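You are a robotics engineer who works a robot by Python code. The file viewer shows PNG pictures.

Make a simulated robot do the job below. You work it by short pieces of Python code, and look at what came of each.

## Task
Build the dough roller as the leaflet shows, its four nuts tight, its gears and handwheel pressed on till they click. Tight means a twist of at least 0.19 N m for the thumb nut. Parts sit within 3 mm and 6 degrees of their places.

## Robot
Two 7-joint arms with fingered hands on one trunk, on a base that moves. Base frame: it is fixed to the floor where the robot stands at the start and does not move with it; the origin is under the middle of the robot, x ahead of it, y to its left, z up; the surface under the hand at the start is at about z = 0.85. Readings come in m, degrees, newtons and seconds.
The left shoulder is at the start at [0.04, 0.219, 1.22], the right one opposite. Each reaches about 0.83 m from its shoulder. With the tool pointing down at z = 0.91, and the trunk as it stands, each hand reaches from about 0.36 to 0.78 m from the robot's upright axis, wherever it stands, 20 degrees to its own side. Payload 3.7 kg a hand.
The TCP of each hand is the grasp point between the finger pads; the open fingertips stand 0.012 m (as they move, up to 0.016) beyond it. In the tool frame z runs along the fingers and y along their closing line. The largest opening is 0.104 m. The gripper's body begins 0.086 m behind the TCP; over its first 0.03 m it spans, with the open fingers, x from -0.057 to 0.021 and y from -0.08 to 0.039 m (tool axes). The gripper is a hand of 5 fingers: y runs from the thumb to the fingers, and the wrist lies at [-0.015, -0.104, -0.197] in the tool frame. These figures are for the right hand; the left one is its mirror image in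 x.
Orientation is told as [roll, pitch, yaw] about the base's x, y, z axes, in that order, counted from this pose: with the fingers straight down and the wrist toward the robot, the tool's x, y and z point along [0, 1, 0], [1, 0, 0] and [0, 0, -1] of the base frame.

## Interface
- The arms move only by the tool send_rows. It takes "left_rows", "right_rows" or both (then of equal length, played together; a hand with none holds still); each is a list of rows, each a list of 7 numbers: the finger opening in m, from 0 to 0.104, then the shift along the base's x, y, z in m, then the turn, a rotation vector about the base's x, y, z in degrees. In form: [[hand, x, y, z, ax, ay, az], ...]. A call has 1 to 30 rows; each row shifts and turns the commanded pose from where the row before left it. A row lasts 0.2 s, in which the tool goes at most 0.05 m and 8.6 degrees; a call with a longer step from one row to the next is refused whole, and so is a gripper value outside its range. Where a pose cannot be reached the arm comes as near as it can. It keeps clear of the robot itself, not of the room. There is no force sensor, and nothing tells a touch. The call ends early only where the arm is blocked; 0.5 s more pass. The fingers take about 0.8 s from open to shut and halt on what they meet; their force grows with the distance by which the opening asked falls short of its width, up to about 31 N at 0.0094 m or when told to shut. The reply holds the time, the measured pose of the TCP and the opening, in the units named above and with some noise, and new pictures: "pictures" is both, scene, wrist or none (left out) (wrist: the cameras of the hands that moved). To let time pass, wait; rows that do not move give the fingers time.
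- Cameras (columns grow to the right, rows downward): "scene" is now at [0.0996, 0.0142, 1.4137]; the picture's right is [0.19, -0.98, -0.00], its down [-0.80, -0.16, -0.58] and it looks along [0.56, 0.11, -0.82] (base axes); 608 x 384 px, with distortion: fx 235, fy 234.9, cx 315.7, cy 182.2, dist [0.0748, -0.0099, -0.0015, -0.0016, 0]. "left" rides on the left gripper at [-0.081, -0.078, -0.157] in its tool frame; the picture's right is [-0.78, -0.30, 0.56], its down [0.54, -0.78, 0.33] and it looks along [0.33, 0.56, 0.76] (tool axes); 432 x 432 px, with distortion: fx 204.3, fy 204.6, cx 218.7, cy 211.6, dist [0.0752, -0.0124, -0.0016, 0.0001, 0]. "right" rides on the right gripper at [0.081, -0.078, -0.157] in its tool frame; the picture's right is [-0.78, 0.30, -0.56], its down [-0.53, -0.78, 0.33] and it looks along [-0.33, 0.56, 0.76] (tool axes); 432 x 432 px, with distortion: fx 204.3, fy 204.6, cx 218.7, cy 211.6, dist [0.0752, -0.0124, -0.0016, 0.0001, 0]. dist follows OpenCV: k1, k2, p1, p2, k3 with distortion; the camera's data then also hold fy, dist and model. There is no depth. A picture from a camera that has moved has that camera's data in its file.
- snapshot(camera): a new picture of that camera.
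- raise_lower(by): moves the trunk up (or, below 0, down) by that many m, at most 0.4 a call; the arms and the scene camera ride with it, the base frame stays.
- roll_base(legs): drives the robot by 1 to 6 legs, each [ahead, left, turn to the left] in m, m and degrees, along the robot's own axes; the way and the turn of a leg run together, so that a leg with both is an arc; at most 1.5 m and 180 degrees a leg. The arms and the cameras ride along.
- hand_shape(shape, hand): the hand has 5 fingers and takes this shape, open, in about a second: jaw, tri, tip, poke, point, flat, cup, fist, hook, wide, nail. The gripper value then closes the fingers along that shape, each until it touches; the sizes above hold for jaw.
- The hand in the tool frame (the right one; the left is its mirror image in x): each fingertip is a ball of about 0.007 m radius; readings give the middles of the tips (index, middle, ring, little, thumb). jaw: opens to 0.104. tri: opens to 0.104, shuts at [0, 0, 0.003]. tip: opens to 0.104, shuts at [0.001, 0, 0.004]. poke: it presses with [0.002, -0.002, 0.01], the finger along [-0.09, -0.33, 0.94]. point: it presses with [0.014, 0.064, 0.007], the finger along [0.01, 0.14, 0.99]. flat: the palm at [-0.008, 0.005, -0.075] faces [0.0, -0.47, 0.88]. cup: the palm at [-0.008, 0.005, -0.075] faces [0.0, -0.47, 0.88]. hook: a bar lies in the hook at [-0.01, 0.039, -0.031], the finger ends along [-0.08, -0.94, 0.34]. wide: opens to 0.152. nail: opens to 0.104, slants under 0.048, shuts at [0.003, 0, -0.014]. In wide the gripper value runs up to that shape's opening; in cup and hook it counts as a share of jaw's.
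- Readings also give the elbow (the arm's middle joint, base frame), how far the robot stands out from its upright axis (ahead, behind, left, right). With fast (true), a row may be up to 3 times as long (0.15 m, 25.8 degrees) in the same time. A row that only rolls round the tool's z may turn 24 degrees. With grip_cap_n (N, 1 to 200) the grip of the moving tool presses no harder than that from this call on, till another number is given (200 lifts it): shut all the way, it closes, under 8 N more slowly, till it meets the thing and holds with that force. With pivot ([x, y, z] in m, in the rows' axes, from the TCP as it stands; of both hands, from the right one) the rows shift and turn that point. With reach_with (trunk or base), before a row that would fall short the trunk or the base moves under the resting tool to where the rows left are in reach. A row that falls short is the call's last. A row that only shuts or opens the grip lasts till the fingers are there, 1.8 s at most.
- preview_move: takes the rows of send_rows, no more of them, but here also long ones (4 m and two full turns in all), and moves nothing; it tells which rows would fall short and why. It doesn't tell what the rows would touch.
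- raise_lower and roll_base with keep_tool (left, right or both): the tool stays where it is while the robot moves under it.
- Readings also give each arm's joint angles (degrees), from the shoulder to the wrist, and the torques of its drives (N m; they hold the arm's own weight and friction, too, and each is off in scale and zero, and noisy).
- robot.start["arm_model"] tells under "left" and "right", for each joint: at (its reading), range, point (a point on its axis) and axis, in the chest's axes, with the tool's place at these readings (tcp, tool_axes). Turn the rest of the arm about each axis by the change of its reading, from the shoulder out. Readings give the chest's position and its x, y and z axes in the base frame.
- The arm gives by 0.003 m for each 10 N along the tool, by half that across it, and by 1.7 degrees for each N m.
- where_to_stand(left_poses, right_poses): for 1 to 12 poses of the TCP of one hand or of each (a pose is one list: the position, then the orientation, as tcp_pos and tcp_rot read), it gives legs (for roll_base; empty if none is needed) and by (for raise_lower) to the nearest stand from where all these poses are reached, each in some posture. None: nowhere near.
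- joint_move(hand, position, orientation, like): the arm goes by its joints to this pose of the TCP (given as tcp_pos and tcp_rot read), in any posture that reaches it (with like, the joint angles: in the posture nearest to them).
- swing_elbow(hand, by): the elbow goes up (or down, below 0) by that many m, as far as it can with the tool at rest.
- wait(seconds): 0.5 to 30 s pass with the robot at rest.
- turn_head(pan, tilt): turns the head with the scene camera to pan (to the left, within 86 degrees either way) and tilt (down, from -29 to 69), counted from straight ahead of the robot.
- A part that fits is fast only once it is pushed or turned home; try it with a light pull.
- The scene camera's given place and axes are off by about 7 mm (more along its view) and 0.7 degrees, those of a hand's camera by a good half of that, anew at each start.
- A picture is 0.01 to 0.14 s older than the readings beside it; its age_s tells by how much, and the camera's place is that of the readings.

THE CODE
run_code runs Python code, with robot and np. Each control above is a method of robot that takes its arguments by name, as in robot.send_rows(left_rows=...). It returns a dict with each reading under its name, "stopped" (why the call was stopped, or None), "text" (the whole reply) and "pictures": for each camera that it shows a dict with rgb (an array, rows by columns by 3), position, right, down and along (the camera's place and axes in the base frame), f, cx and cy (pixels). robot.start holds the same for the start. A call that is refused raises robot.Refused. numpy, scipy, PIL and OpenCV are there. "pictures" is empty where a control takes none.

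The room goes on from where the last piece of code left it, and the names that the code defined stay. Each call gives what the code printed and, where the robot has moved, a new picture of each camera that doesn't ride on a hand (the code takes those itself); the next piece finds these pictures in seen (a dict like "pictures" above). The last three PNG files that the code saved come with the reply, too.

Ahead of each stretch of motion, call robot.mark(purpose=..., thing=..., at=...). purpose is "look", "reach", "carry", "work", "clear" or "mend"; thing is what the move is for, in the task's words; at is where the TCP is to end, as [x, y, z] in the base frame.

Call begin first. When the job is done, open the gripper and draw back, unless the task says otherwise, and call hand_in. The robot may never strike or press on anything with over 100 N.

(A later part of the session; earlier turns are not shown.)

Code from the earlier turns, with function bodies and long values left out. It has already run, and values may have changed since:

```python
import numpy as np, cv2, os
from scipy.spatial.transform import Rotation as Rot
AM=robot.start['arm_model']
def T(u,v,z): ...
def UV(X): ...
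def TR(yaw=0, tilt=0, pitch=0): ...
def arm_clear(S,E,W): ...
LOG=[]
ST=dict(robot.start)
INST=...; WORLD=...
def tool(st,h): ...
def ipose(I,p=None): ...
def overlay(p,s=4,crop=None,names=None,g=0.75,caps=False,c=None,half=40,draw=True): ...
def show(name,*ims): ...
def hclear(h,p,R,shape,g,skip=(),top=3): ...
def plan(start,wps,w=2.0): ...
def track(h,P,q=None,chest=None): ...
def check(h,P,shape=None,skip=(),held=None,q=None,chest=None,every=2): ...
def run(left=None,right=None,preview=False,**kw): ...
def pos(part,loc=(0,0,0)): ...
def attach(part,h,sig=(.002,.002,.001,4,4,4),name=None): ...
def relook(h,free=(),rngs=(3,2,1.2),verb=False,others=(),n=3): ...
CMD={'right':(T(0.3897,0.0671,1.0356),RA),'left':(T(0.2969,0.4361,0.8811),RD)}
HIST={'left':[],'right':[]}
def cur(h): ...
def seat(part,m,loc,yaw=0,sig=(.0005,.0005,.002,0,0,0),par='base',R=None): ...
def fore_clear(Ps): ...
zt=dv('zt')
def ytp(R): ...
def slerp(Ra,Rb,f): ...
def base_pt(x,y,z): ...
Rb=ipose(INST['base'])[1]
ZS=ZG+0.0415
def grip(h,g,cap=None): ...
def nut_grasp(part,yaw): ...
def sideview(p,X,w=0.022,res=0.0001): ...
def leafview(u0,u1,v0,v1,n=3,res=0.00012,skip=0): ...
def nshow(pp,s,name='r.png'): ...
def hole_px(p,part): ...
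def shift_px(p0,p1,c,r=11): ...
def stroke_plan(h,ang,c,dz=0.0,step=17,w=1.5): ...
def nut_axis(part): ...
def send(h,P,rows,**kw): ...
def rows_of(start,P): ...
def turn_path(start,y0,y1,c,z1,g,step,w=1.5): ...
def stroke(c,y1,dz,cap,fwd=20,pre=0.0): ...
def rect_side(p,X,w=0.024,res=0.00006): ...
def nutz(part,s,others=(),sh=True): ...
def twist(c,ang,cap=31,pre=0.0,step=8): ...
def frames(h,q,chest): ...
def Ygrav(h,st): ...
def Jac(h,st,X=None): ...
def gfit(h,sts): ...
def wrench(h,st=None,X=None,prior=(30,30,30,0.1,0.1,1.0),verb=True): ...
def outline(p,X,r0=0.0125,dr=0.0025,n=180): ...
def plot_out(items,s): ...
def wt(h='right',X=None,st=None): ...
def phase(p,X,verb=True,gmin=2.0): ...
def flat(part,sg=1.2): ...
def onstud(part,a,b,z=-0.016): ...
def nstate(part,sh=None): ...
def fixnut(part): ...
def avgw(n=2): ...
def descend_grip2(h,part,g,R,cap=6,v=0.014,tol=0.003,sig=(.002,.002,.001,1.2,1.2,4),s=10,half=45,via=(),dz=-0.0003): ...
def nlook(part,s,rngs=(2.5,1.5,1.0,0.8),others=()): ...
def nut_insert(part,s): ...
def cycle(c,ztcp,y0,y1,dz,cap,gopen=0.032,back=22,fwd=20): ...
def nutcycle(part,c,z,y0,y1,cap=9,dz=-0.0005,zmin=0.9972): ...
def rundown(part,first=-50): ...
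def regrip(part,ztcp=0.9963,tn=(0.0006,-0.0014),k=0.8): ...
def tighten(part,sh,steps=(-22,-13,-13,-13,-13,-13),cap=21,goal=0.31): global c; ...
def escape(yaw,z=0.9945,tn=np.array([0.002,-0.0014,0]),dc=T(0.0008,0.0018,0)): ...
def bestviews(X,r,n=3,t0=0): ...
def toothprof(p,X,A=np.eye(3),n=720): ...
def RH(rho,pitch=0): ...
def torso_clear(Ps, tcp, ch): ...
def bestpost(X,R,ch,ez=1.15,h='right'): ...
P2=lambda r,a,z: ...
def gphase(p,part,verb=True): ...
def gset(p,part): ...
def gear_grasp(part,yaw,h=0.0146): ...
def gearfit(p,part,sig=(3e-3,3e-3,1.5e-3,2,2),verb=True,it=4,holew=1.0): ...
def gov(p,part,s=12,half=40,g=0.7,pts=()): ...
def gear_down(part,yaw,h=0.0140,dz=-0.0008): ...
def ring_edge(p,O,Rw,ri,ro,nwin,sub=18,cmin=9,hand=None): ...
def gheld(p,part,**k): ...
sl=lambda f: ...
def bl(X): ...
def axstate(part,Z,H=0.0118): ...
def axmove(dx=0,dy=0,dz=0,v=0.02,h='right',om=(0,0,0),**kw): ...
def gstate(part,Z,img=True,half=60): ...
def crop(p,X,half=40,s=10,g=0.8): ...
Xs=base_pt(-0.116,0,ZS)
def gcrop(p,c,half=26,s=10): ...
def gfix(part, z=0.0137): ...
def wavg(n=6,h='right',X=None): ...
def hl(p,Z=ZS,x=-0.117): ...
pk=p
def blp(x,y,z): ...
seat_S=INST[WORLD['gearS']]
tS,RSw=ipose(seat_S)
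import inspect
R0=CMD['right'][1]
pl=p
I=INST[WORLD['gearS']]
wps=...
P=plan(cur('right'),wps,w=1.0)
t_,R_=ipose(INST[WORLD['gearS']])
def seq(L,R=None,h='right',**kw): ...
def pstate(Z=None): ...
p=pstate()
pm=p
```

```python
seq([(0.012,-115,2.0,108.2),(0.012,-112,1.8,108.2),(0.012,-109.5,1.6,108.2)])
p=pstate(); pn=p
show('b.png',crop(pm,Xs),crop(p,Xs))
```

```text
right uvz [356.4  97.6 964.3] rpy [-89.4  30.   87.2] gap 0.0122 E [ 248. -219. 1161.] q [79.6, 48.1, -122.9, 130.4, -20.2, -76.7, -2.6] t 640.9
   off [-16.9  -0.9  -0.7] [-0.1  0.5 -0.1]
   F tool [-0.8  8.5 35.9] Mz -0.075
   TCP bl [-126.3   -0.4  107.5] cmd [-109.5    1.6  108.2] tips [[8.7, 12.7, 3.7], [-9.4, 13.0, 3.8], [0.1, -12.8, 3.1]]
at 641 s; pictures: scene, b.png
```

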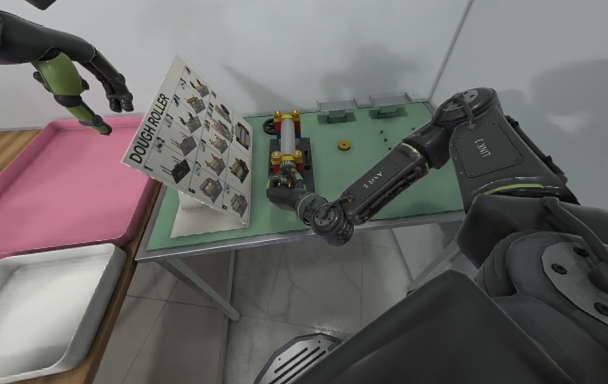

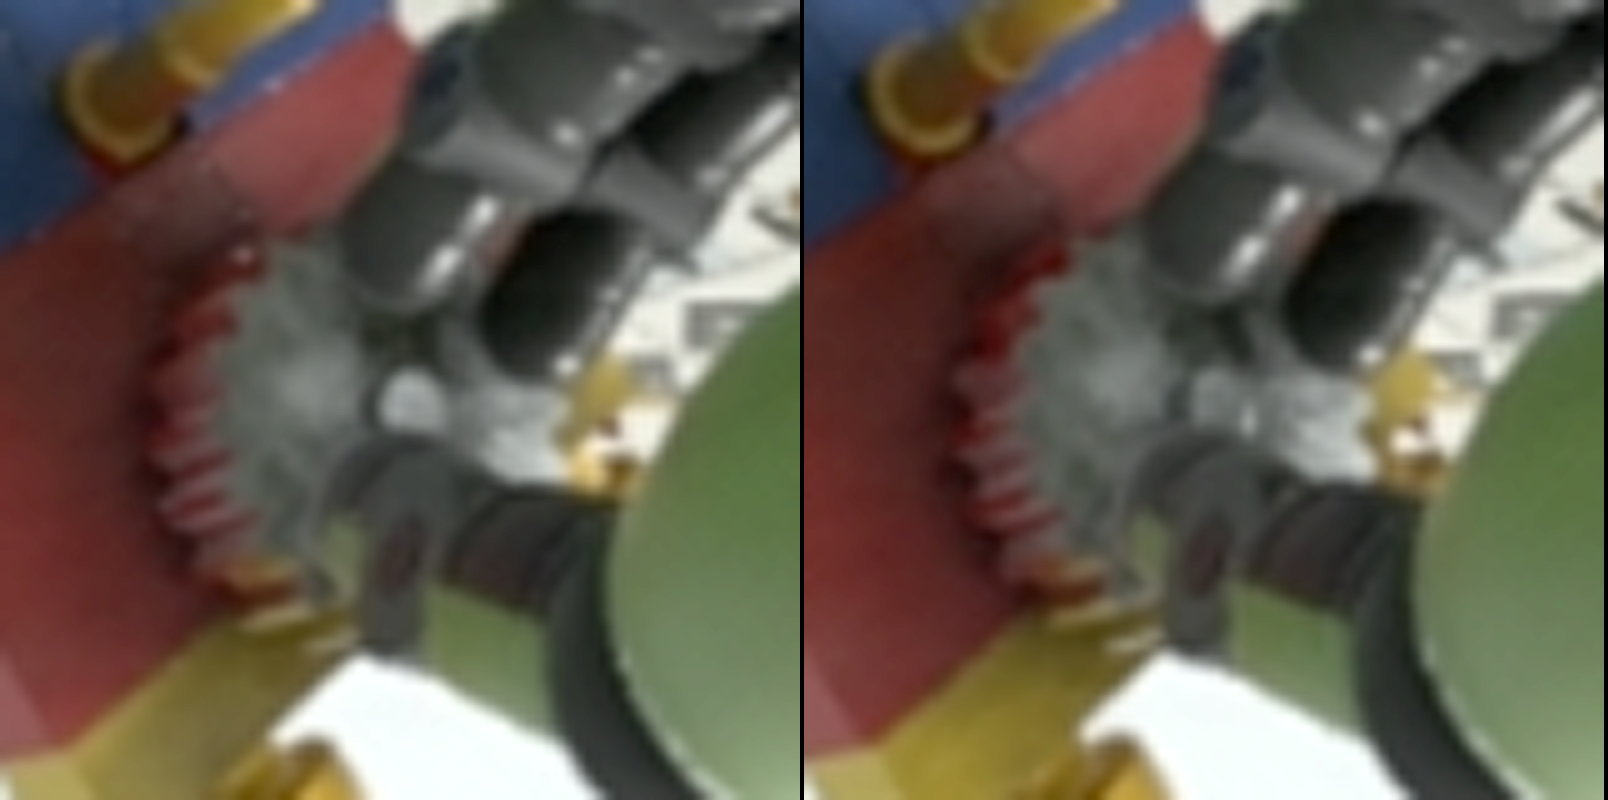

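```python
seq([(0.012,-117,1.8,108.2),(0.012,-126,2.0,108.2),(0.012,-133,2.2,108.2),(0.030,-134.5,2.2,108.2),(0.048,-134.5,2.2,108.2),(0.048,-131,2.4,108.0),(0.048,-124,2.6,107.8),(0.048,-119,2.6,107.8),(0.048,-117,2.6,107.8)])
p=pstate(); po=p
show('b.png',crop(pl,Xs),crop(p,Xs))
```

```text
right uvz [368.4  96.4 966.1] rpy [-89.9  29.9  87. ] gap 0.0471 E [ 248. -223. 1166.] q [80.3, 48.6, -123.2, 130.1, -20.6, -76.0, -2.4] t 643.4
   off [ 2.5 -3.6  1.5] [ 0.1  0.1 -0. ]
   F tool [-1.4  2.9  2. ] Mz -0.393
   TCP bl [-114.3   -0.9  109.3] cmd [-117.     2.6  107.8] tips [[8.0, 30.9, 4.5], [-7.9, 30.6, 3.8], [-0.6, -31.3, 2.9]]
at 643 s; pictures: scene, b.png
```

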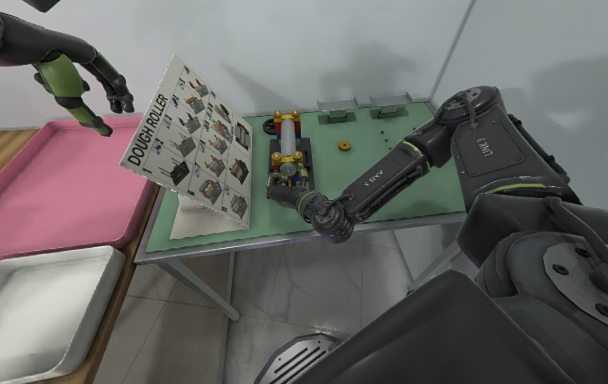

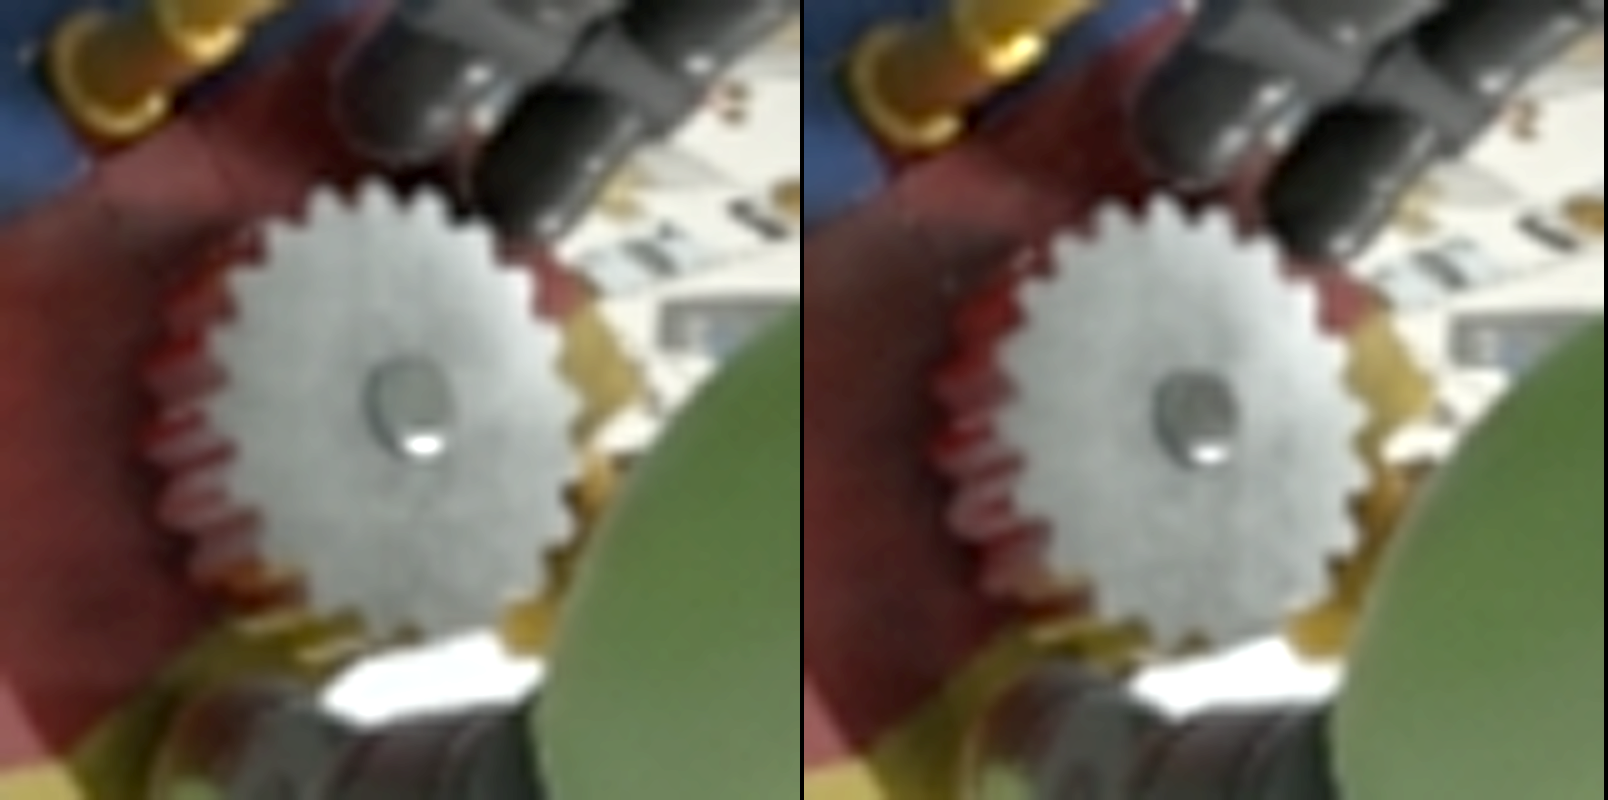

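```python
grip('right',0,8); w0=wt(); x0=bl(tool(ST,'right')[0])[0]*1e3; print(x0)
c=bl(CMD['right'][0])*1e3
seq([(0,(c[0]+x0-5.8)/2,2.8,107.6),(0,x0-5.8,2.8,107.6)])
p=pstate(); pp=p; print(hl(po),hl(pp))
show('b.png',crop(po,Xs),crop(p,Xs))
```

```text
right uvz [368.4  96.9 964.7] rpy [-89.9  29.9  87. ] gap 0.0336 E [ 247. -224. 1166.] q [80.3, 48.5, -123.2, 130.0, -20.6, -76.1, -2.4] t 645.2
   tips [[0.0076, 0.0232, 0.0043], [-0.0081, 0.0234, 0.0037], [-0.0251, -0.0075, -0.0632], [-0.0357, -0.0068, -0.0685], [0.0008, -0.0254, 0.0029]]
   F tool [-1.5  2.9  0.6] Mz -0.470
-114.30907367761576
right uvz [365.9  97.1 965.2] rpy [-89.9  29.9  87. ] gap 0.0329 E [ 252. -221. 1163.] q [80.1, 48.4, -123.2, 130.2, -20.7, -76.4, -2.5] t 646.0
   off [ 3.1 -3.3  0.8] [ 0.1  0.1 -0. ]
   F tool [-0.8  2.2 -0.8] Mz -0.304
   TCP bl [-116.8   -0.3  108.4] cmd [-120.1    2.8  107.6] tips [[8.3, 23.1, 4.0], [-8.1, 23.4, 3.7], [0.8, -25.4, 2.9]]
(array([-0.73,  4.76]), array([ 0.63, -0.22]), -3.46) (array([0.58, 4.  ]), array([ 0.61, -0.22]), -1.21)
at 646 s; pictures: scene, b.png
```

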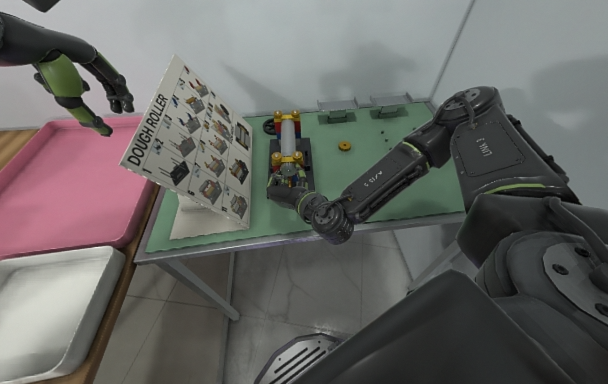

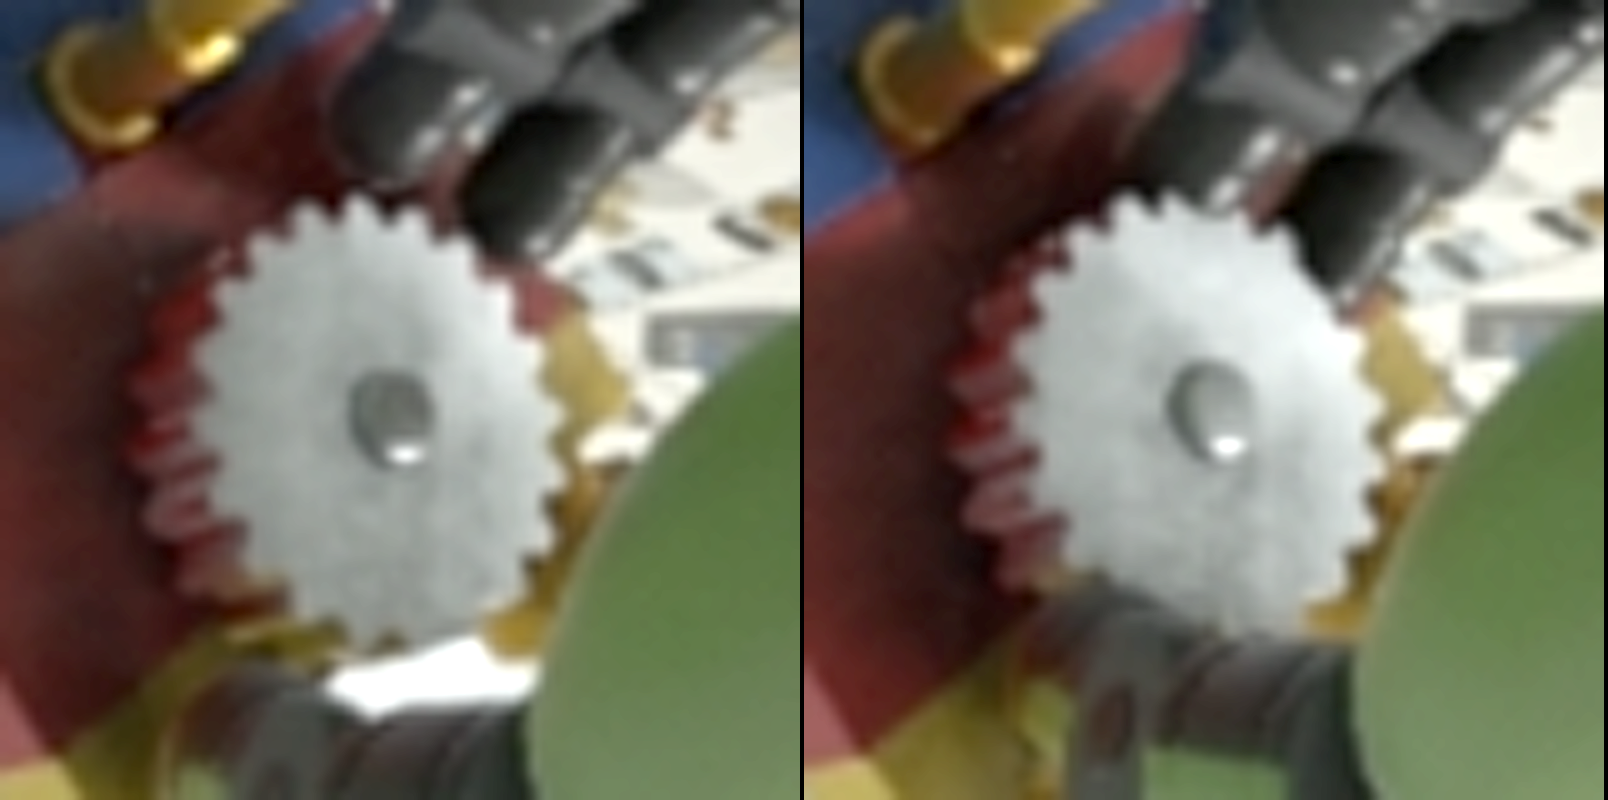

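```python
print(type(LOG[-1]), list(LOG[-1].keys()) if isinstance(LOG[-1],dict) else len(LOG[-1]))
for L in LOG[-42:-24]:
    st=L if isinstance(L,dict) and 'right_tcp_pos' in L else None
    if st is None: print({k:type(v) for k,v in L.items()} if isinstance(L,dict) else L); break
    a,B=tool(st,'right'); print('%.1f'%st['t'],(UV(a)*1e3).round(1),np.round(ytp(B),1),np.round(st['right_joints'] if 'right_joints' in st else [st[k] for k in st if k.startswith('right') and 'joint' in k and 'torq' not in k][0],0))
print((UV(pos('gearG'))*1e3).round(1), len(HIST['right']))
```

```text
<class 'dict'> ['stopped', 'text', 't', 'left_tcp_pos', 'left_tcp_rot', 'left_finger_gap', 'left_shape', 'left_fingertips', 'left_joint angles', 'left_joint torques', 'left_elbow', 'right_tcp_pos', 'right_tcp_rot', 'right_finger_gap', 'right_shape', 'right_fingertips', 'right_joint angles', 'right_joint torques', 'right_elbow', "right joints allow a turn about the tool's z of", 'trunk travel left (down, up)', 'robot x, y, heading', 'stands out', 'chest position', 'chest axes', 'head pan, tilt']
588.3 [576.5 108.7 995.9] [-22.2  -0.2  -0.1] [ 107.   28. -117.  100.   68.  -85.  118.]
590.6 [576.9 109.1 996.1] [35.8  0.1 -0.1] [ 109.   45. -120.  106.   66.  -47.   60.]
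592.5 [576.5 108.9 996. ] [15.9  0.1  0.3] [ 110.   40. -119.  108.   60.  -61.   85.]
593.4 [576.7 109.6 996. ] [9.1 0.3 0.1] [ 109.   38. -119.  107.   60.  -65.   92.]
594.2 [577.  109.  996.1] [2.2 0.1 0.3] [ 109.   36. -118.  106.   60.  -70.   98.]
595.5 [575.5 107.4 996.6] [2.  0.  0.2] [ 109.   36. -118.  106.   61.  -70.   98.]
600.4 [ 652.8 -433.8  907.9] [-45.1  -0.3  -0.2] [ 101.   84. -124.   73.   59.  -52.   75.]
602.0 [ 655.4 -439.4  874.1] [-45.1  -0.3  -0.2] [  94.   81. -125.   69.   61.  -46.   78.]
602.9 [ 654.4 -438.3  871.5] [-45.1  -0.3  -0.1] [  94.   80. -125.   69.   61.  -45.   78.]
604.0 [ 654.3 -438.2  871.7] [-45.1  -0.3  -0.2] [  94.   80. -125.   69.   61.  -45.   78.]
604.7 [ 655.7 -438.4  870.2] [-45.1  -0.2  -0.1] [  94.   81. -125.   69.   61.  -45.   78.]
606.5 [ 624.5 -425.6  948.7] [-45.1  -0.3  -0.2] [ 103.   92. -115.   85.   55.  -63.   72.]
608.5 [ 453.8 -399.5  946.9] [-45.6   0.1  -0. ] [ 103.   92. -115.   85.   55.  -62.   72.]
614.5 [333.9  98.6 961.8] [ 86.6 -89.9 -29.9] [  77.   46. -124.  134.  -22.  -84.   -4.]
615.5 [344.9  98.5 964.8] [ 86.5 -89.9 -29.9] [  78.   47. -123.  133.  -21.  -82.   -4.]
616.4 [352.6  98.8 965.6] [ 86.7 -89.8 -29.9] [  79.   47. -123.  132.  -21.  -80.   -3.]
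617.3 [360.5  97.4 963. ] [ 86.5 -89.9 -29.9] [  80.   48. -123.  131.  -20.  -78.   -3.]
618.3 [363.9  97.1 963.7] [ 86.5 -89.9 -29.9] [  80.   48. -123.  130.  -20.  -77.   -2.]
[ 544.8 -103.2  856.8] 230
at 646 s; pictures: none, as the robot has not moved
```

```python
CH=(np.array(ST['chest position']),np.array(ST['chest axes']).T)
q0=np.array(ST['right_joint angles'])
tr=track('right',[(CMD['right'][0],CMD['right'][1],0)],q0,CH); print(tr[0][0].round(1),q0,tr[0][1:3])
def evalP(P,q=None,ch=None,h='right'):
    tr=track(h,P,q0 if q is None else q,CH if ch is None else ch); Q=np.array([t[0] for t in tr]); mar=np.minimum(Q-AM[h]['rg'][:,0],AM[h]['rg'][:,1]-Q).min(0)
    c=np.array([np.r_[arm_clear(Ps[1],Ps[3][None],Ps[5])[0],fore_clear(Ps)] for _,_,_,Ps in tr]).min(0)
    return Q,mar,c,max(t[1] for t in tr),max(t[2] for t in tr)
RSc=CMD['right'][1]
for yaw in (-45,-20,0,20,45,70):
    g,Rg=gear_grasp('gearG',yaw); ang=np.degrees(np.linalg.norm(Rot.from_matrix(RSc@Rg.T).as_rotvec()))
    wps=[dict(p=blp(-150,2,108),R=RSc,g=0.048),dict(p=T(0.330,0.045,0.965),R=slerp(Rg,RSc,0.93)),dict(p=T(0.375,-0.05,0.965),R=slerp(Rg,RSc,0.7)),dict(p=T(0.46,-0.11,0.955),R=slerp(Rg,RSc,0.35)),dict(p=g+[0,0,0.045],R=Rg,g=0.056),dict(p=g,R=Rg,v=0.02)]
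    P=plan(cur('right'),wps); Q,mar,c,e,an=evalP(P)
    print(yaw,'ang %.0f'%ang,len(P),'qend',Q[-1].round(0),'mar',mar.round(0),'clr',(c*1e3).round(0),'IK %.1f %.1f'%(e*1e3,an))
```

```text
[  79.8   47.6 -123.   130.1  -20.4  -77.    -2.6] [  80.1   48.4 -123.2  130.2  -20.7  -76.4   -2.5] (np.float64(6.601487241925736e-09), np.float64(8.050647907509282e-07))
-45 ang 167 28 qend [ 63.  48. -72.  71.  36. -82.  93.] mar [ 91.  70.  23.   7. 127.  17.  79.] clr [239. 160. 281. 136.  74.] IK 0.0 0.0
-20 ang 150 26 qend [ 72.  56. -90.  78.  45. -61.  79.] mar [ 91.  70.  23.   6. 117.  30.  93.] clr [239. 133. 300. 141. 118.] IK 0.0 0.0
0 ang 137 24 qend [  79.   60. -101.   78.   55.  -44.   59.] mar [ 84.  70.  23.   5. 107.  32. 113.] clr [239. 112. 301. 141. 151.] IK 0.0 0.0
20 ang 124 22 qend [  85.   61. -110.   73.   79.  -30.   24.] mar [ 77.  67.  23.   4.  84.  33. 142.] clr [239.  98. 289. 142. 182.] IK 0.0 0.0
45 ang 110 21 qend [  83.   59. -109.   61.  124.  -34.  -40.] mar [ 69.  63.  22.   4.  40.  34. 132.] clr [239.  88. 260. 141. 183.] IK 0.0 0.0
70 ang 99 19 qend [  80.   49. -109.   39.  147.  -56.  -81.] mar [63. 61. 21.  4. 17. 34. 91.] clr [239.  82. 219. 142. 183.] IK 0.0 0.0
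at 646 s; pictures: none, as the robot has not moved
```

```python
yaw=30
g,Rg=gear_grasp('gearG',yaw)
st0=(blp(-116.6,2.8,107.6),RSc,0.048)
wps=[dict(p=blp(-146,1,109),R=RSc,g=0.048,v=0.06),dict(p=T(0.338,0.045,0.972),R=slerp(Rg,RSc,0.93),g=0.048),dict(p=T(0.388,-0.045,0.972),R=slerp(Rg,RSc,0.7),g=0.056),dict(p=T(0.47,-0.10,0.958),R=slerp(Rg,RSc,0.35)),dict(p=g+[0,0,0.045],R=Rg,g=0.056)]
P=plan(st0,wps); Q,mar,c,e,an=evalP(P); print(len(P),mar.round(0),(c*1e3).round(0),e,an)
for x in P[:8]: print((bl(x[0])*1e3).round(1),round(x[2],4))
check('right',P,every=1)
```

```text
19 [ 73.  67.  23.   5.  67.  35. 154.] [240. 100. 279. 142. 182.] 7.673872928622506e-09 2.6678649970141004e-06
[-127.1   -0.1  108.4] 0.048
[-139.8  -19.6  111.2] 0.048
[-137.9  -51.4  114.2] 0.0486
[-125.7  -78.4  115.2] 0.0502
[-110.7 -101.7  115.2] 0.0524
[ -95.7 -124.5  115.2] 0.0545
[ -80.6 -141.8  114.1] 0.0557
[ -65.5 -152.3  111.9] 0.056
0 [356.  98. 965.] g48 E [ 250. -219. 1160.] q [  79.   48. -123.  131.  -21.  -78.   -3.] arm [240. 233. 476. 142. 182.] [(7.0, 'gearS', 'ix2'), (13.8, 'nutA', 'thb2')] 
1 [342.  79. 968.] g48 E [ 242. -235. 1160.] q [  79.   51. -124.  135.  -22.  -80.   -2.] arm [261. 217. 484. 153. 200.] [(10.9, 'gold', 'ix2'), (12.4, 'silver', 'mid2')] 
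2 [342.  47. 971.] g49 E [ 224. -268. 1168.] q [  80.   58. -124.  139.  -22.  -78.    2.] arm [285. 184. 502. 163. 210.] [(10.3, 'gearS', 'mid2'), (13.7, 'silver', 'mid2')] 
3 [352.  20. 972.] g50 E [ 205. -296. 1179.] q [  81.   64. -123.  139.  -19.  -73.    6.] arm [300. 156. 521. 168. 209.] [(10.5, 'red1', 'mid2'), (11.4, 'cap2', 'mid2')] 
4 [365.  -4. 972.] g52 E [ 185. -318. 1188.] q [  84.   70. -122.  139.  -15.  -67.   10.] arm [313. 134. 541. 174. 204.] [(16.1, 'red1', 'mid2'), (16.6, 'cap2', 'mid2')] 
5 [379. -28. 972.] g54 E [ 165. -337. 1196.] q [  86.   75. -120.  137.   -9.  -61.   13.] arm [328. 115. 556. 181. 201.] [(21.9, 'cap2', 'mid1'), (22.8, 'red1', 'mid1')] 
6 [393. -46. 971.] g56 E [ 152. -347. 1200.] q [  88.   78. -119.  135.   -3.  -56.   15.] arm [339. 105. 537. 188. 198.] [(35.9, 'cap2', 'mid1'), (37.5, 'nutA', 'mid1')] 
7 [407. -58. 969.] g56 E [ 147. -351. 1204.] q [  90.   79. -117.  132.    4.  -53.   17.] arm [346. 101. 516. 196. 191.] [(46.2, 'red1', 'ix1'), (46.7, 'cap2', 'ix1')] 
8 [422. -68. 966.] g56 E [ 146. -352. 1206.] q [  92.   80. -116.  128.   12.  -49.   18.] arm [354. 100. 493. 204. 186.] [(57.2, 'red1', 'ix1'), (57.3, 'cap2', 'ix1')] 
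9 [436. -77. 964.] g56 E [ 146. -352. 1209.] q [  93.   80. -115.  124.   20.  -46.   18.] arm [364. 100. 470. 212. 183.] [(70.8, 'cap2', 'ix1'), (72.1, 'red1', 'ix1')] 
10 [451. -87. 961.] g56 E [ 147. -351. 1211.] q [  95.   80. -114.  119.   28.  -43.   18.] arm [376. 101. 447. 219. 184.] [(86.7, 'cap2', 'ix1'), (87.4, 'nutA', 'palm1')] 
11 [465. -96. 958.] g56 E [ 151. -348. 1213.] q [  96.   79. -114.  114.   37.  -41.   17.] arm [388. 104. 422. 225. 187.] [(86.8, 'table', 'ix2'), (91.5, 'gearG', 'ix2')] 
12 [ 479. -100.  953.] g56 E [ 159. -342. 1215.] q [  97.   77. -114.  108.   45.  -39.   16.] arm [395. 110. 398. 227. 188.] [(80.0, 'gearG', 'ix2'), (82.6, 'table', 'ix2')] 
13 [ 493. -101.  946.] g56 E [ 169. -334. 1216.] q [  97.   74. -114.  102.   54.  -37.   15.] arm [399. 118. 374. 226. 189.] [(69.3, 'gearG', 'ix2'), (76.4, 'table', 'ix2')] 
14 [ 506. -101.  938.] g56 E [ 180. -324. 1217.] q [  96.   72. -114.   95.   63.  -35.   13.] arm [403. 128. 350. 225. 192.] [(59.9, 'gearG', 'ix2'), (69.9, 'table', 'ix2')] 
15 [ 520. -101.  931.] g56 E [ 191. -313. 1217.] q [  95.   69. -114.   88.   74.  -33.   10.] arm [407. 139. 326. 222. 199.] [(52.1, 'gearG', 'ix2'), (63.1, 'table', 'ix2')] 
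16 [ 533. -102.  924.] g56 E [ 203. -301. 1214.] q [  94.   66. -113.   81.   85.  -33.    5.] arm [412. 151. 302. 217. 207.] [(45.4, 'gearG', 'ix2'), (56.2, 'table', 'ix2')] 
17 [ 543. -102.  918.] g56 E [ 211. -292. 1210.] q [  92.   64. -112.   75.   94.  -33.    1.] arm [415. 160. 285. 213. 215.] [(41.3, 'gearG', 'mid2'), (50.8, 'table', 'mid2')] 
18 [ 547. -102.  916.] g56 E [ 213. -288. 1208.] q [  91.   63. -111.   73.   97.  -34.   -0.] arm [417. 164. 279. 212. 218.] [(40.2, 'gearG', 'mid2'), (48.6, 'table', 'mid2')]
at 646 s; pictures: none, as the robot has not moved
```

```python
pre=[(blp(-122,2.5,108),RSc,0.048),(blp(-132,2.2,108),RSc,0.048)]
wps=[dict(p=blp(-156,0,108),R=RSc,g=0.048,v=0.06),dict(p=blp(-154,-55,110),R=slerp(Rg,RSc,0.93),g=0.048,v=0.11),dict(p=T(0.385,-0.055,0.968),R=slerp(Rg,RSc,0.7),g=0.056),dict(p=T(0.47,-0.10,0.955),R=slerp(Rg,RSc,0.35)),dict(p=g+[0,0,0.045],R=Rg,g=0.056)]
P=pre+plan(pre[-1],wps); Q,mar,c,e,an=evalP(P); print(len(P),mar.round(0),(c*1e3).round(0),e,an)
for x in P[:11]: print((bl(x[0])*1e3).round(1),round(x[2],4),hclear('right',x[0],x[1],'tri',x[2],top=2))
```

```text
21 [ 73.  66.  22.   4.  67.  32. 153.] [236.  96. 279. 139. 177.] 1.1334141927273708e-08 2.483105422797963e-06
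[-122.     2.5  108. ] 0.048 [(4.4, 'gearS', 'thb2'), (8.9, 'nutA', 'thb2')]
[-132.     2.2  108. ] 0.048 [(10.9, 'gearS', 'thb2'), (18.5, 'nutA', 'thb2')]
[-140.4   -1.2  108.1] 0.048 [(16.6, 'gold', 'ix2'), (17.7, 'gearS', 'mid2')]
[-150.7  -24.3  108.9] 0.0481 [(11.5, 'gold', 'ix2'), (21.6, 'silver', 'mid2')]
[-146.8  -59.4  109.9] 0.0489 [(19.9, 'gearS', 'mid2'), (25.2, 'silver', 'mid2')]
[-131.4  -87.8  110.4] 0.0507 [(19.5, 'red1', 'mid2'), (21.1, 'cap2', 'mid2')]
[-113.8 -113.3  110.7] 0.0529 [(26.7, 'red1', 'mid2'), (27.4, 'cap2', 'mid2')]
[ -96.5 -137.3  110.9] 0.0548 [(33.7, 'cap2', 'mid1'), (33.7, 'red1', 'mid1')]
[ -80.1 -153.2  109.9] 0.0559 [(47.3, 'cap2', 'mid1'), (47.8, 'red1', 'mid1')]
[ -64.7 -161.3  107.8] 0.056 [(55.0, 'red1', 'ix1'), (55.5, 'cap2', 'ix1')]
[ -49.4 -168.2  105.5] 0.056 [(64.3, 'red1', 'ix1'), (64.5, 'cap2', 'ix1')]
at 646 s; pictures: none, as the robot has not moved
```

```python
robot.mark(purpose='clear',thing='silver gear',at=[float(x) for x in blp(-132,2,108)])
seq([(0,-116.6,2.8,107.6),(0.048,-116.6,2.8,107.6)],grip_cap_n=10)
p=relook('right'); pS=p
gearfit(p,'gearS',sig=(0.0007,0.0007,0.002,0.5,0.5)); gset(p,'gearS'); axstate('gearS',ZS); print(hl(p))
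show('b.png',gov(p,'gearS',s=10,half=45))
run(right=P,preview=True)
```

```text
right uvz [368.7  99.  963.9] rpy [-89.9  29.9  87. ] gap 0.0476 E [ 248. -221. 1165.] q [80.2, 48.3, -123.0, 129.9, -20.5, -76.1, -2.5] t 647.7
   off [ 2.4 -1.2 -0.5] [ 0.1  0.1 -0. ]
gearS d [ 0.09 -0.16  0.57] [-0.3 -0.2] n 11 10 res out -0.03+-0.17 hole 0.04+-0.92
tooth phase 0.7 amp 32.5 vis 0.72
   inner face x -103.27  off y 0.25 z -0.08  tilt yaw -0.6 pitch 0.7
(array([0.56, 4.1 ]), array([ 0.62, -0.22]), -1.26)
21 rows: every row is in reach
at 648 s; pictures: scene, b.png
```

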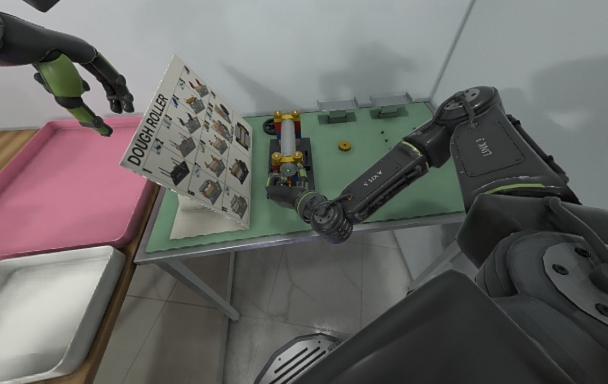

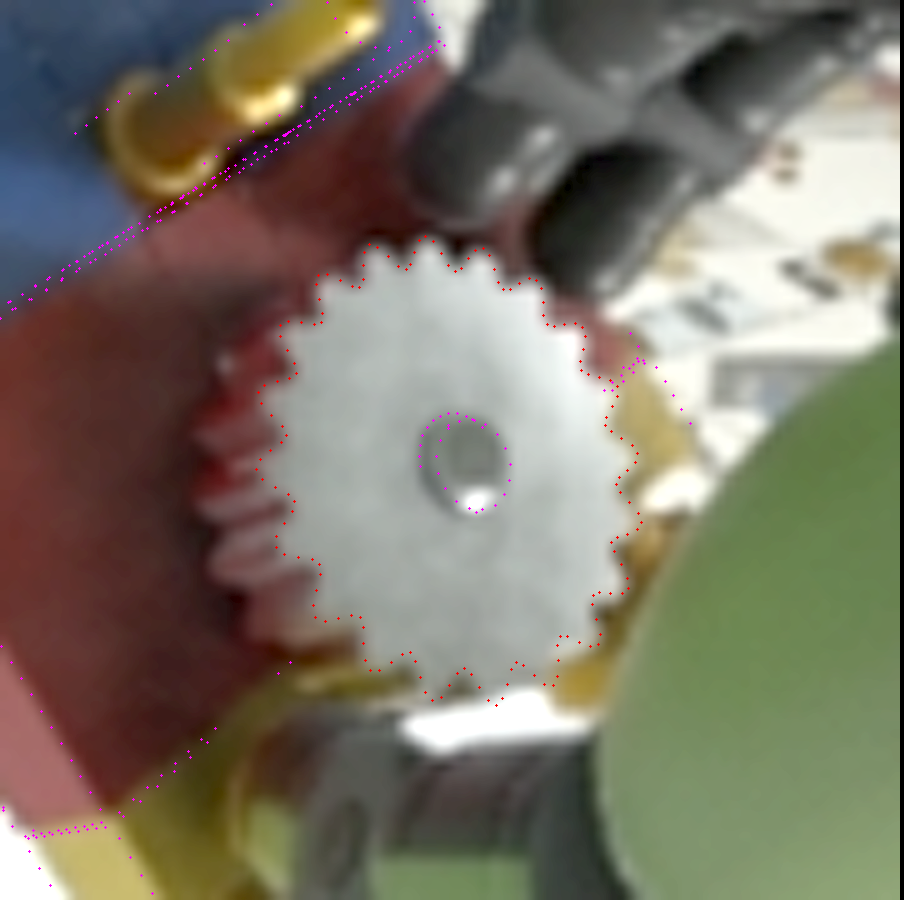

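```python
robot.mark(purpose='reach',thing='gold gear',at=[float(x) for x in g])
run(right=P)
p=relook('right'); pts=gearfit(p,'gearG'); gset(p,'gearG'); print((UV(pos('gearG'))*1e3).round(1))
show('b.png',gov(p,'gearG',s=10,half=45)); show('a.png',overlay(p,3))
```

```text
right uvz [ 548.2 -104.1  916.9] rpy [ 0.  -0.1 30.2] gap 0.0555 E [ 210. -291. 1213.] q [89.8, 63.1, -110.8, 72.6, 96.7, -32.7, -0.5] t 652.8
   off [ 1.7 -1.9  0.5] [ 0.1 -0.1  0.2]
gearG d [-0.68  0.16  1.14] [ 0.4 -0.5] n 17 10 res out 0.03+-0.13 hole -0.01+-0.04
tooth phase 0.2 amp 19.3 vis 0.92
[ 544.2 -103.   857.9]
at 653 s; pictures: scene, b.png, a.png
```

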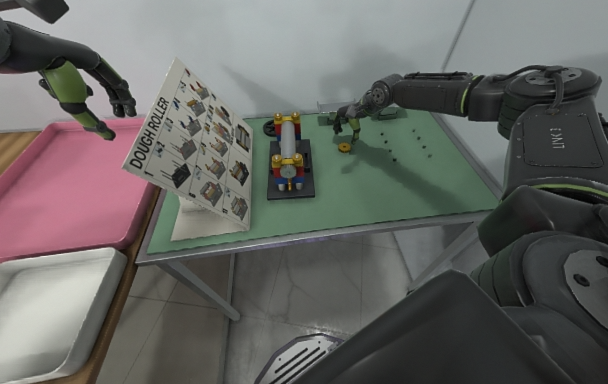

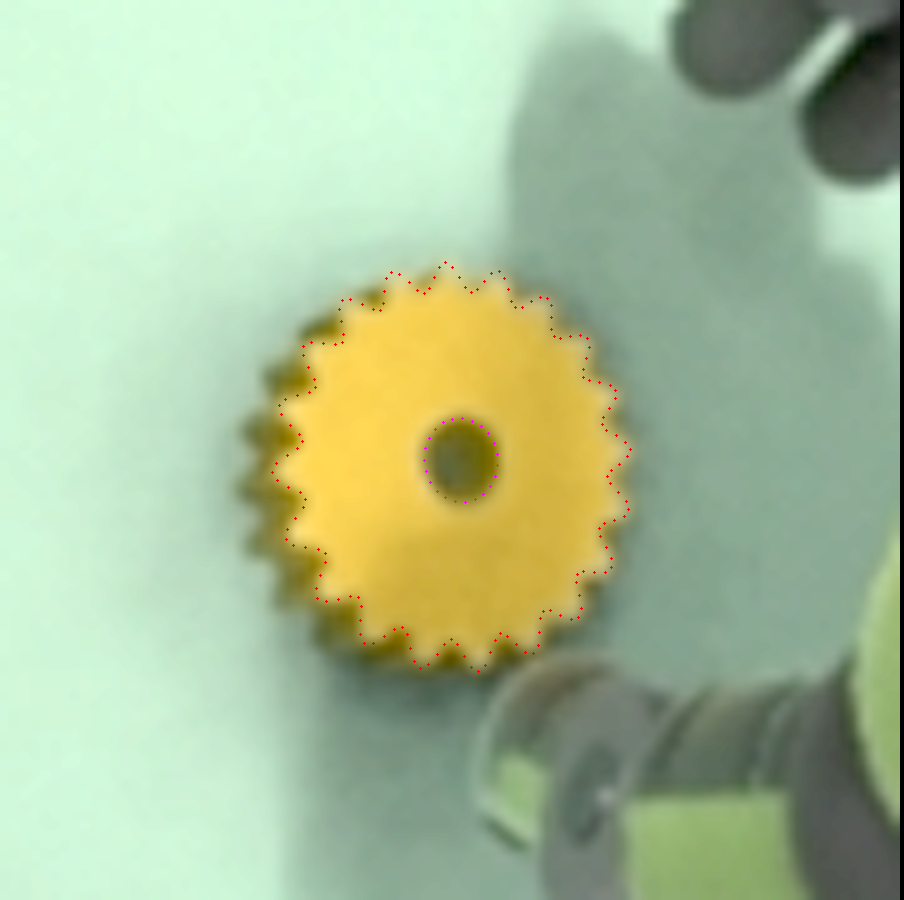

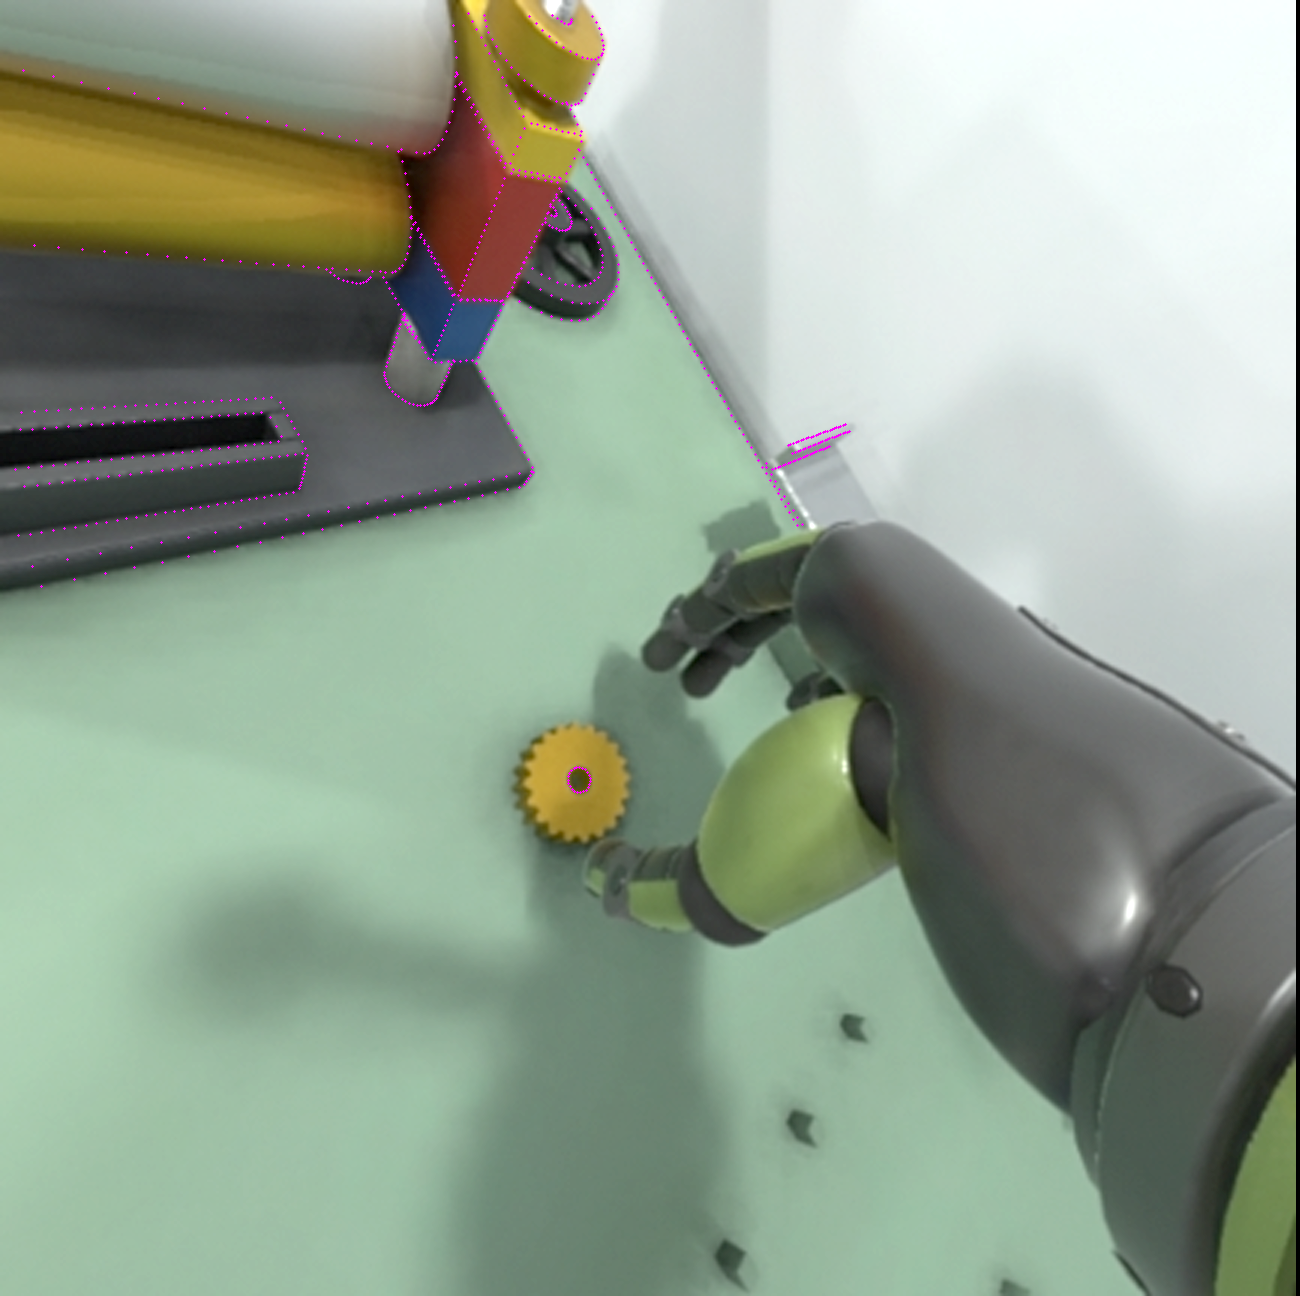

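```python
def phiS():
    t,Rw=ipose(INST[WORLD['gearS']]); d=Rb.T@Rw[:,0]; return np.degrees(np.arctan2(d[1],-d[2]))%18
def phiG(Rw):
    d=Rb.T@Rw[:,0]; return np.degrees(np.arctan2(d[1],d[2]))%18
def mesherr(Rw): return (phiG(Rw)-phiS())%18-9
I=INST['gearG']; I['t'][2]=I['t0'][2]=zt if abs(I['t'][2]-zt)<0.01 else I['t'][2]; print(I['t'],I['t0'])
t,Rw=ipose(I)
for yw in (24,27,30,33,36): print(yw,round(mesherr(RH(-57)@TR(yw).T@Rw),1))
```

```text
[ 0.5538 -0.0098  0.0011] [ 0.5544 -0.0099  0.0011]
24 -5.7
27 -8.7
30 6.3
33 3.3
36 0.3
at 653 s; pictures: none, as the robot has not moved
```

```python
I['t'][2]=I['t0'][2]=0; I['t'][:2]=I['t0'][:2]=T(0.5446,-0.1032,0)[:2]; print((UV(pos('gearG'))*1e3).round(1))
p=gear_down('gearG',36.3)
```

```text
[ 544.6 -103.2  856.8]
right uvz [ 548.1 -102.6  870.8] rpy [ 0.1 -0.2 36.2] gap 0.0555 E [ 219. -277. 1185.] q [80.0, 60.5, -104.9, 65.6, 107.9, -30.1, -19.1] t 654.2
   off [ 1.8 -0.5  0.7] [ 0.2 -0.1 -0.1]
gearG d [-0.91  0.73  0.87] [-0.6 -0. ] n 13 10 res out 0.12+-0.32 hole -0.15+-0.14
gear in tool [ 3.4 -2.2 13.4] tcp above mat 14.2
   F tool [-0.3 -0.   0.2] Mz -0.044
[[0.0089, 0.0348, 0.0035], [-0.0085, 0.035, 0.0039], [-0.0251, -0.0075, -0.0554], [-0.036, -0.0084, -0.0619], [-0.0001, -0.0349, 0.0036]]
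at 654 s; pictures: scene, r.png
```

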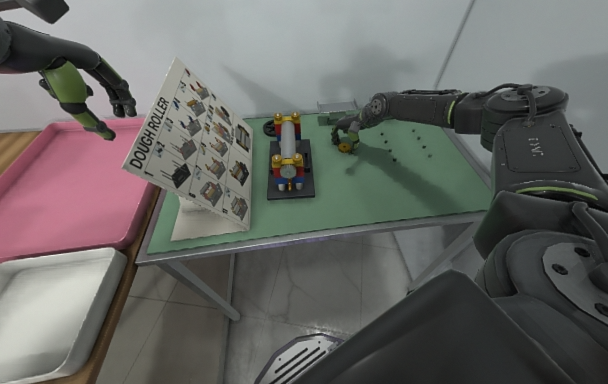

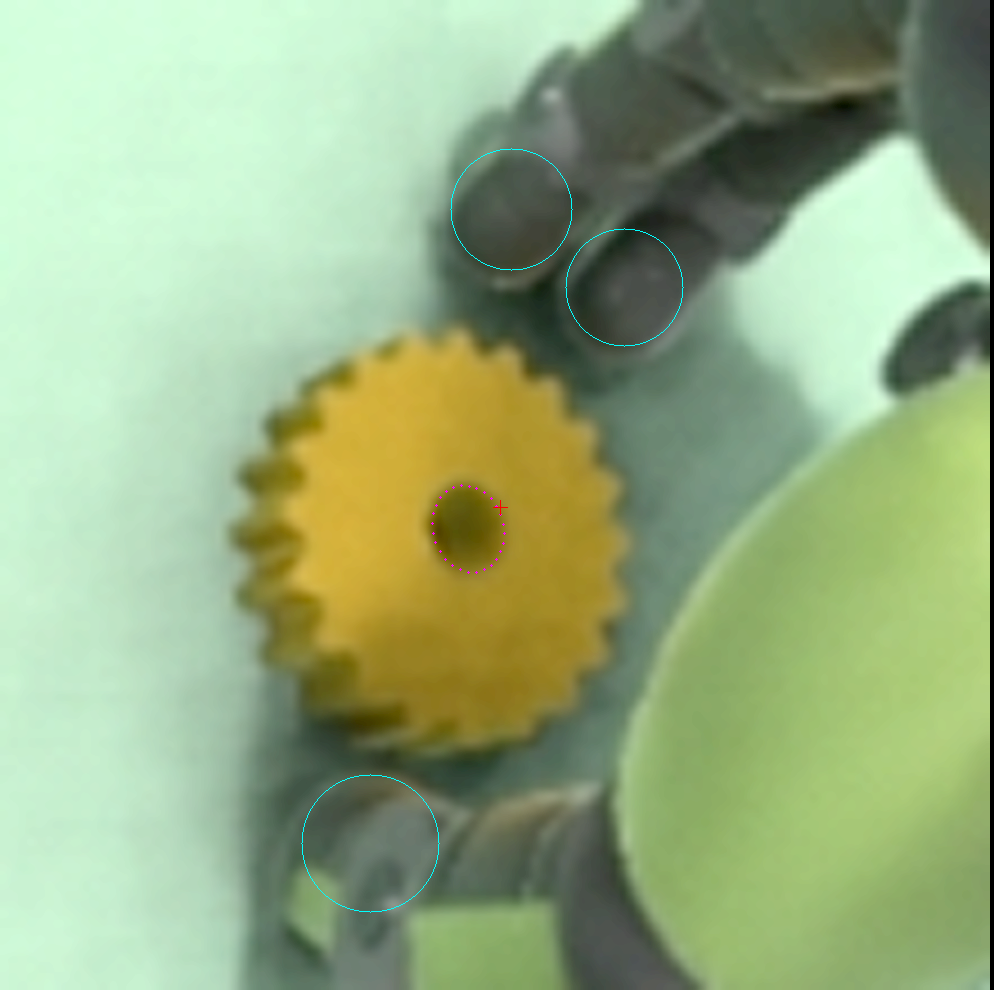

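```python
p0,R0=CMD['right']
run(right=[(p0+R0[:,0]*0.0024,R0,0.048)])
grip('right',0,10)
p=relook('right'); pts=gearfit(p,'gearG'); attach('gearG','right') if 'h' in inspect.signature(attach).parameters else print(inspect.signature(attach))
print(WORLD['gearG'])
show('b.png',gov(p,'gearG',s=10,half=45))
```

```text
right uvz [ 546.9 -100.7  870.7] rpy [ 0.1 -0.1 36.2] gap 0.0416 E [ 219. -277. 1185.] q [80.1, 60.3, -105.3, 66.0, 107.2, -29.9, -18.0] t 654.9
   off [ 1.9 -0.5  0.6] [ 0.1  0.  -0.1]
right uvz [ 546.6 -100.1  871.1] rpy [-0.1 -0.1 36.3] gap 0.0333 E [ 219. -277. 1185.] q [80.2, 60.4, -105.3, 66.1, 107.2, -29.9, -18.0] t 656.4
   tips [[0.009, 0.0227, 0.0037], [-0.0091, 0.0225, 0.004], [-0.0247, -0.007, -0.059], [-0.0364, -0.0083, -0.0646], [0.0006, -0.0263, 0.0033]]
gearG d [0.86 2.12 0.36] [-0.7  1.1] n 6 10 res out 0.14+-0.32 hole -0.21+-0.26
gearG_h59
at 656 s; pictures: scene, b.png
```

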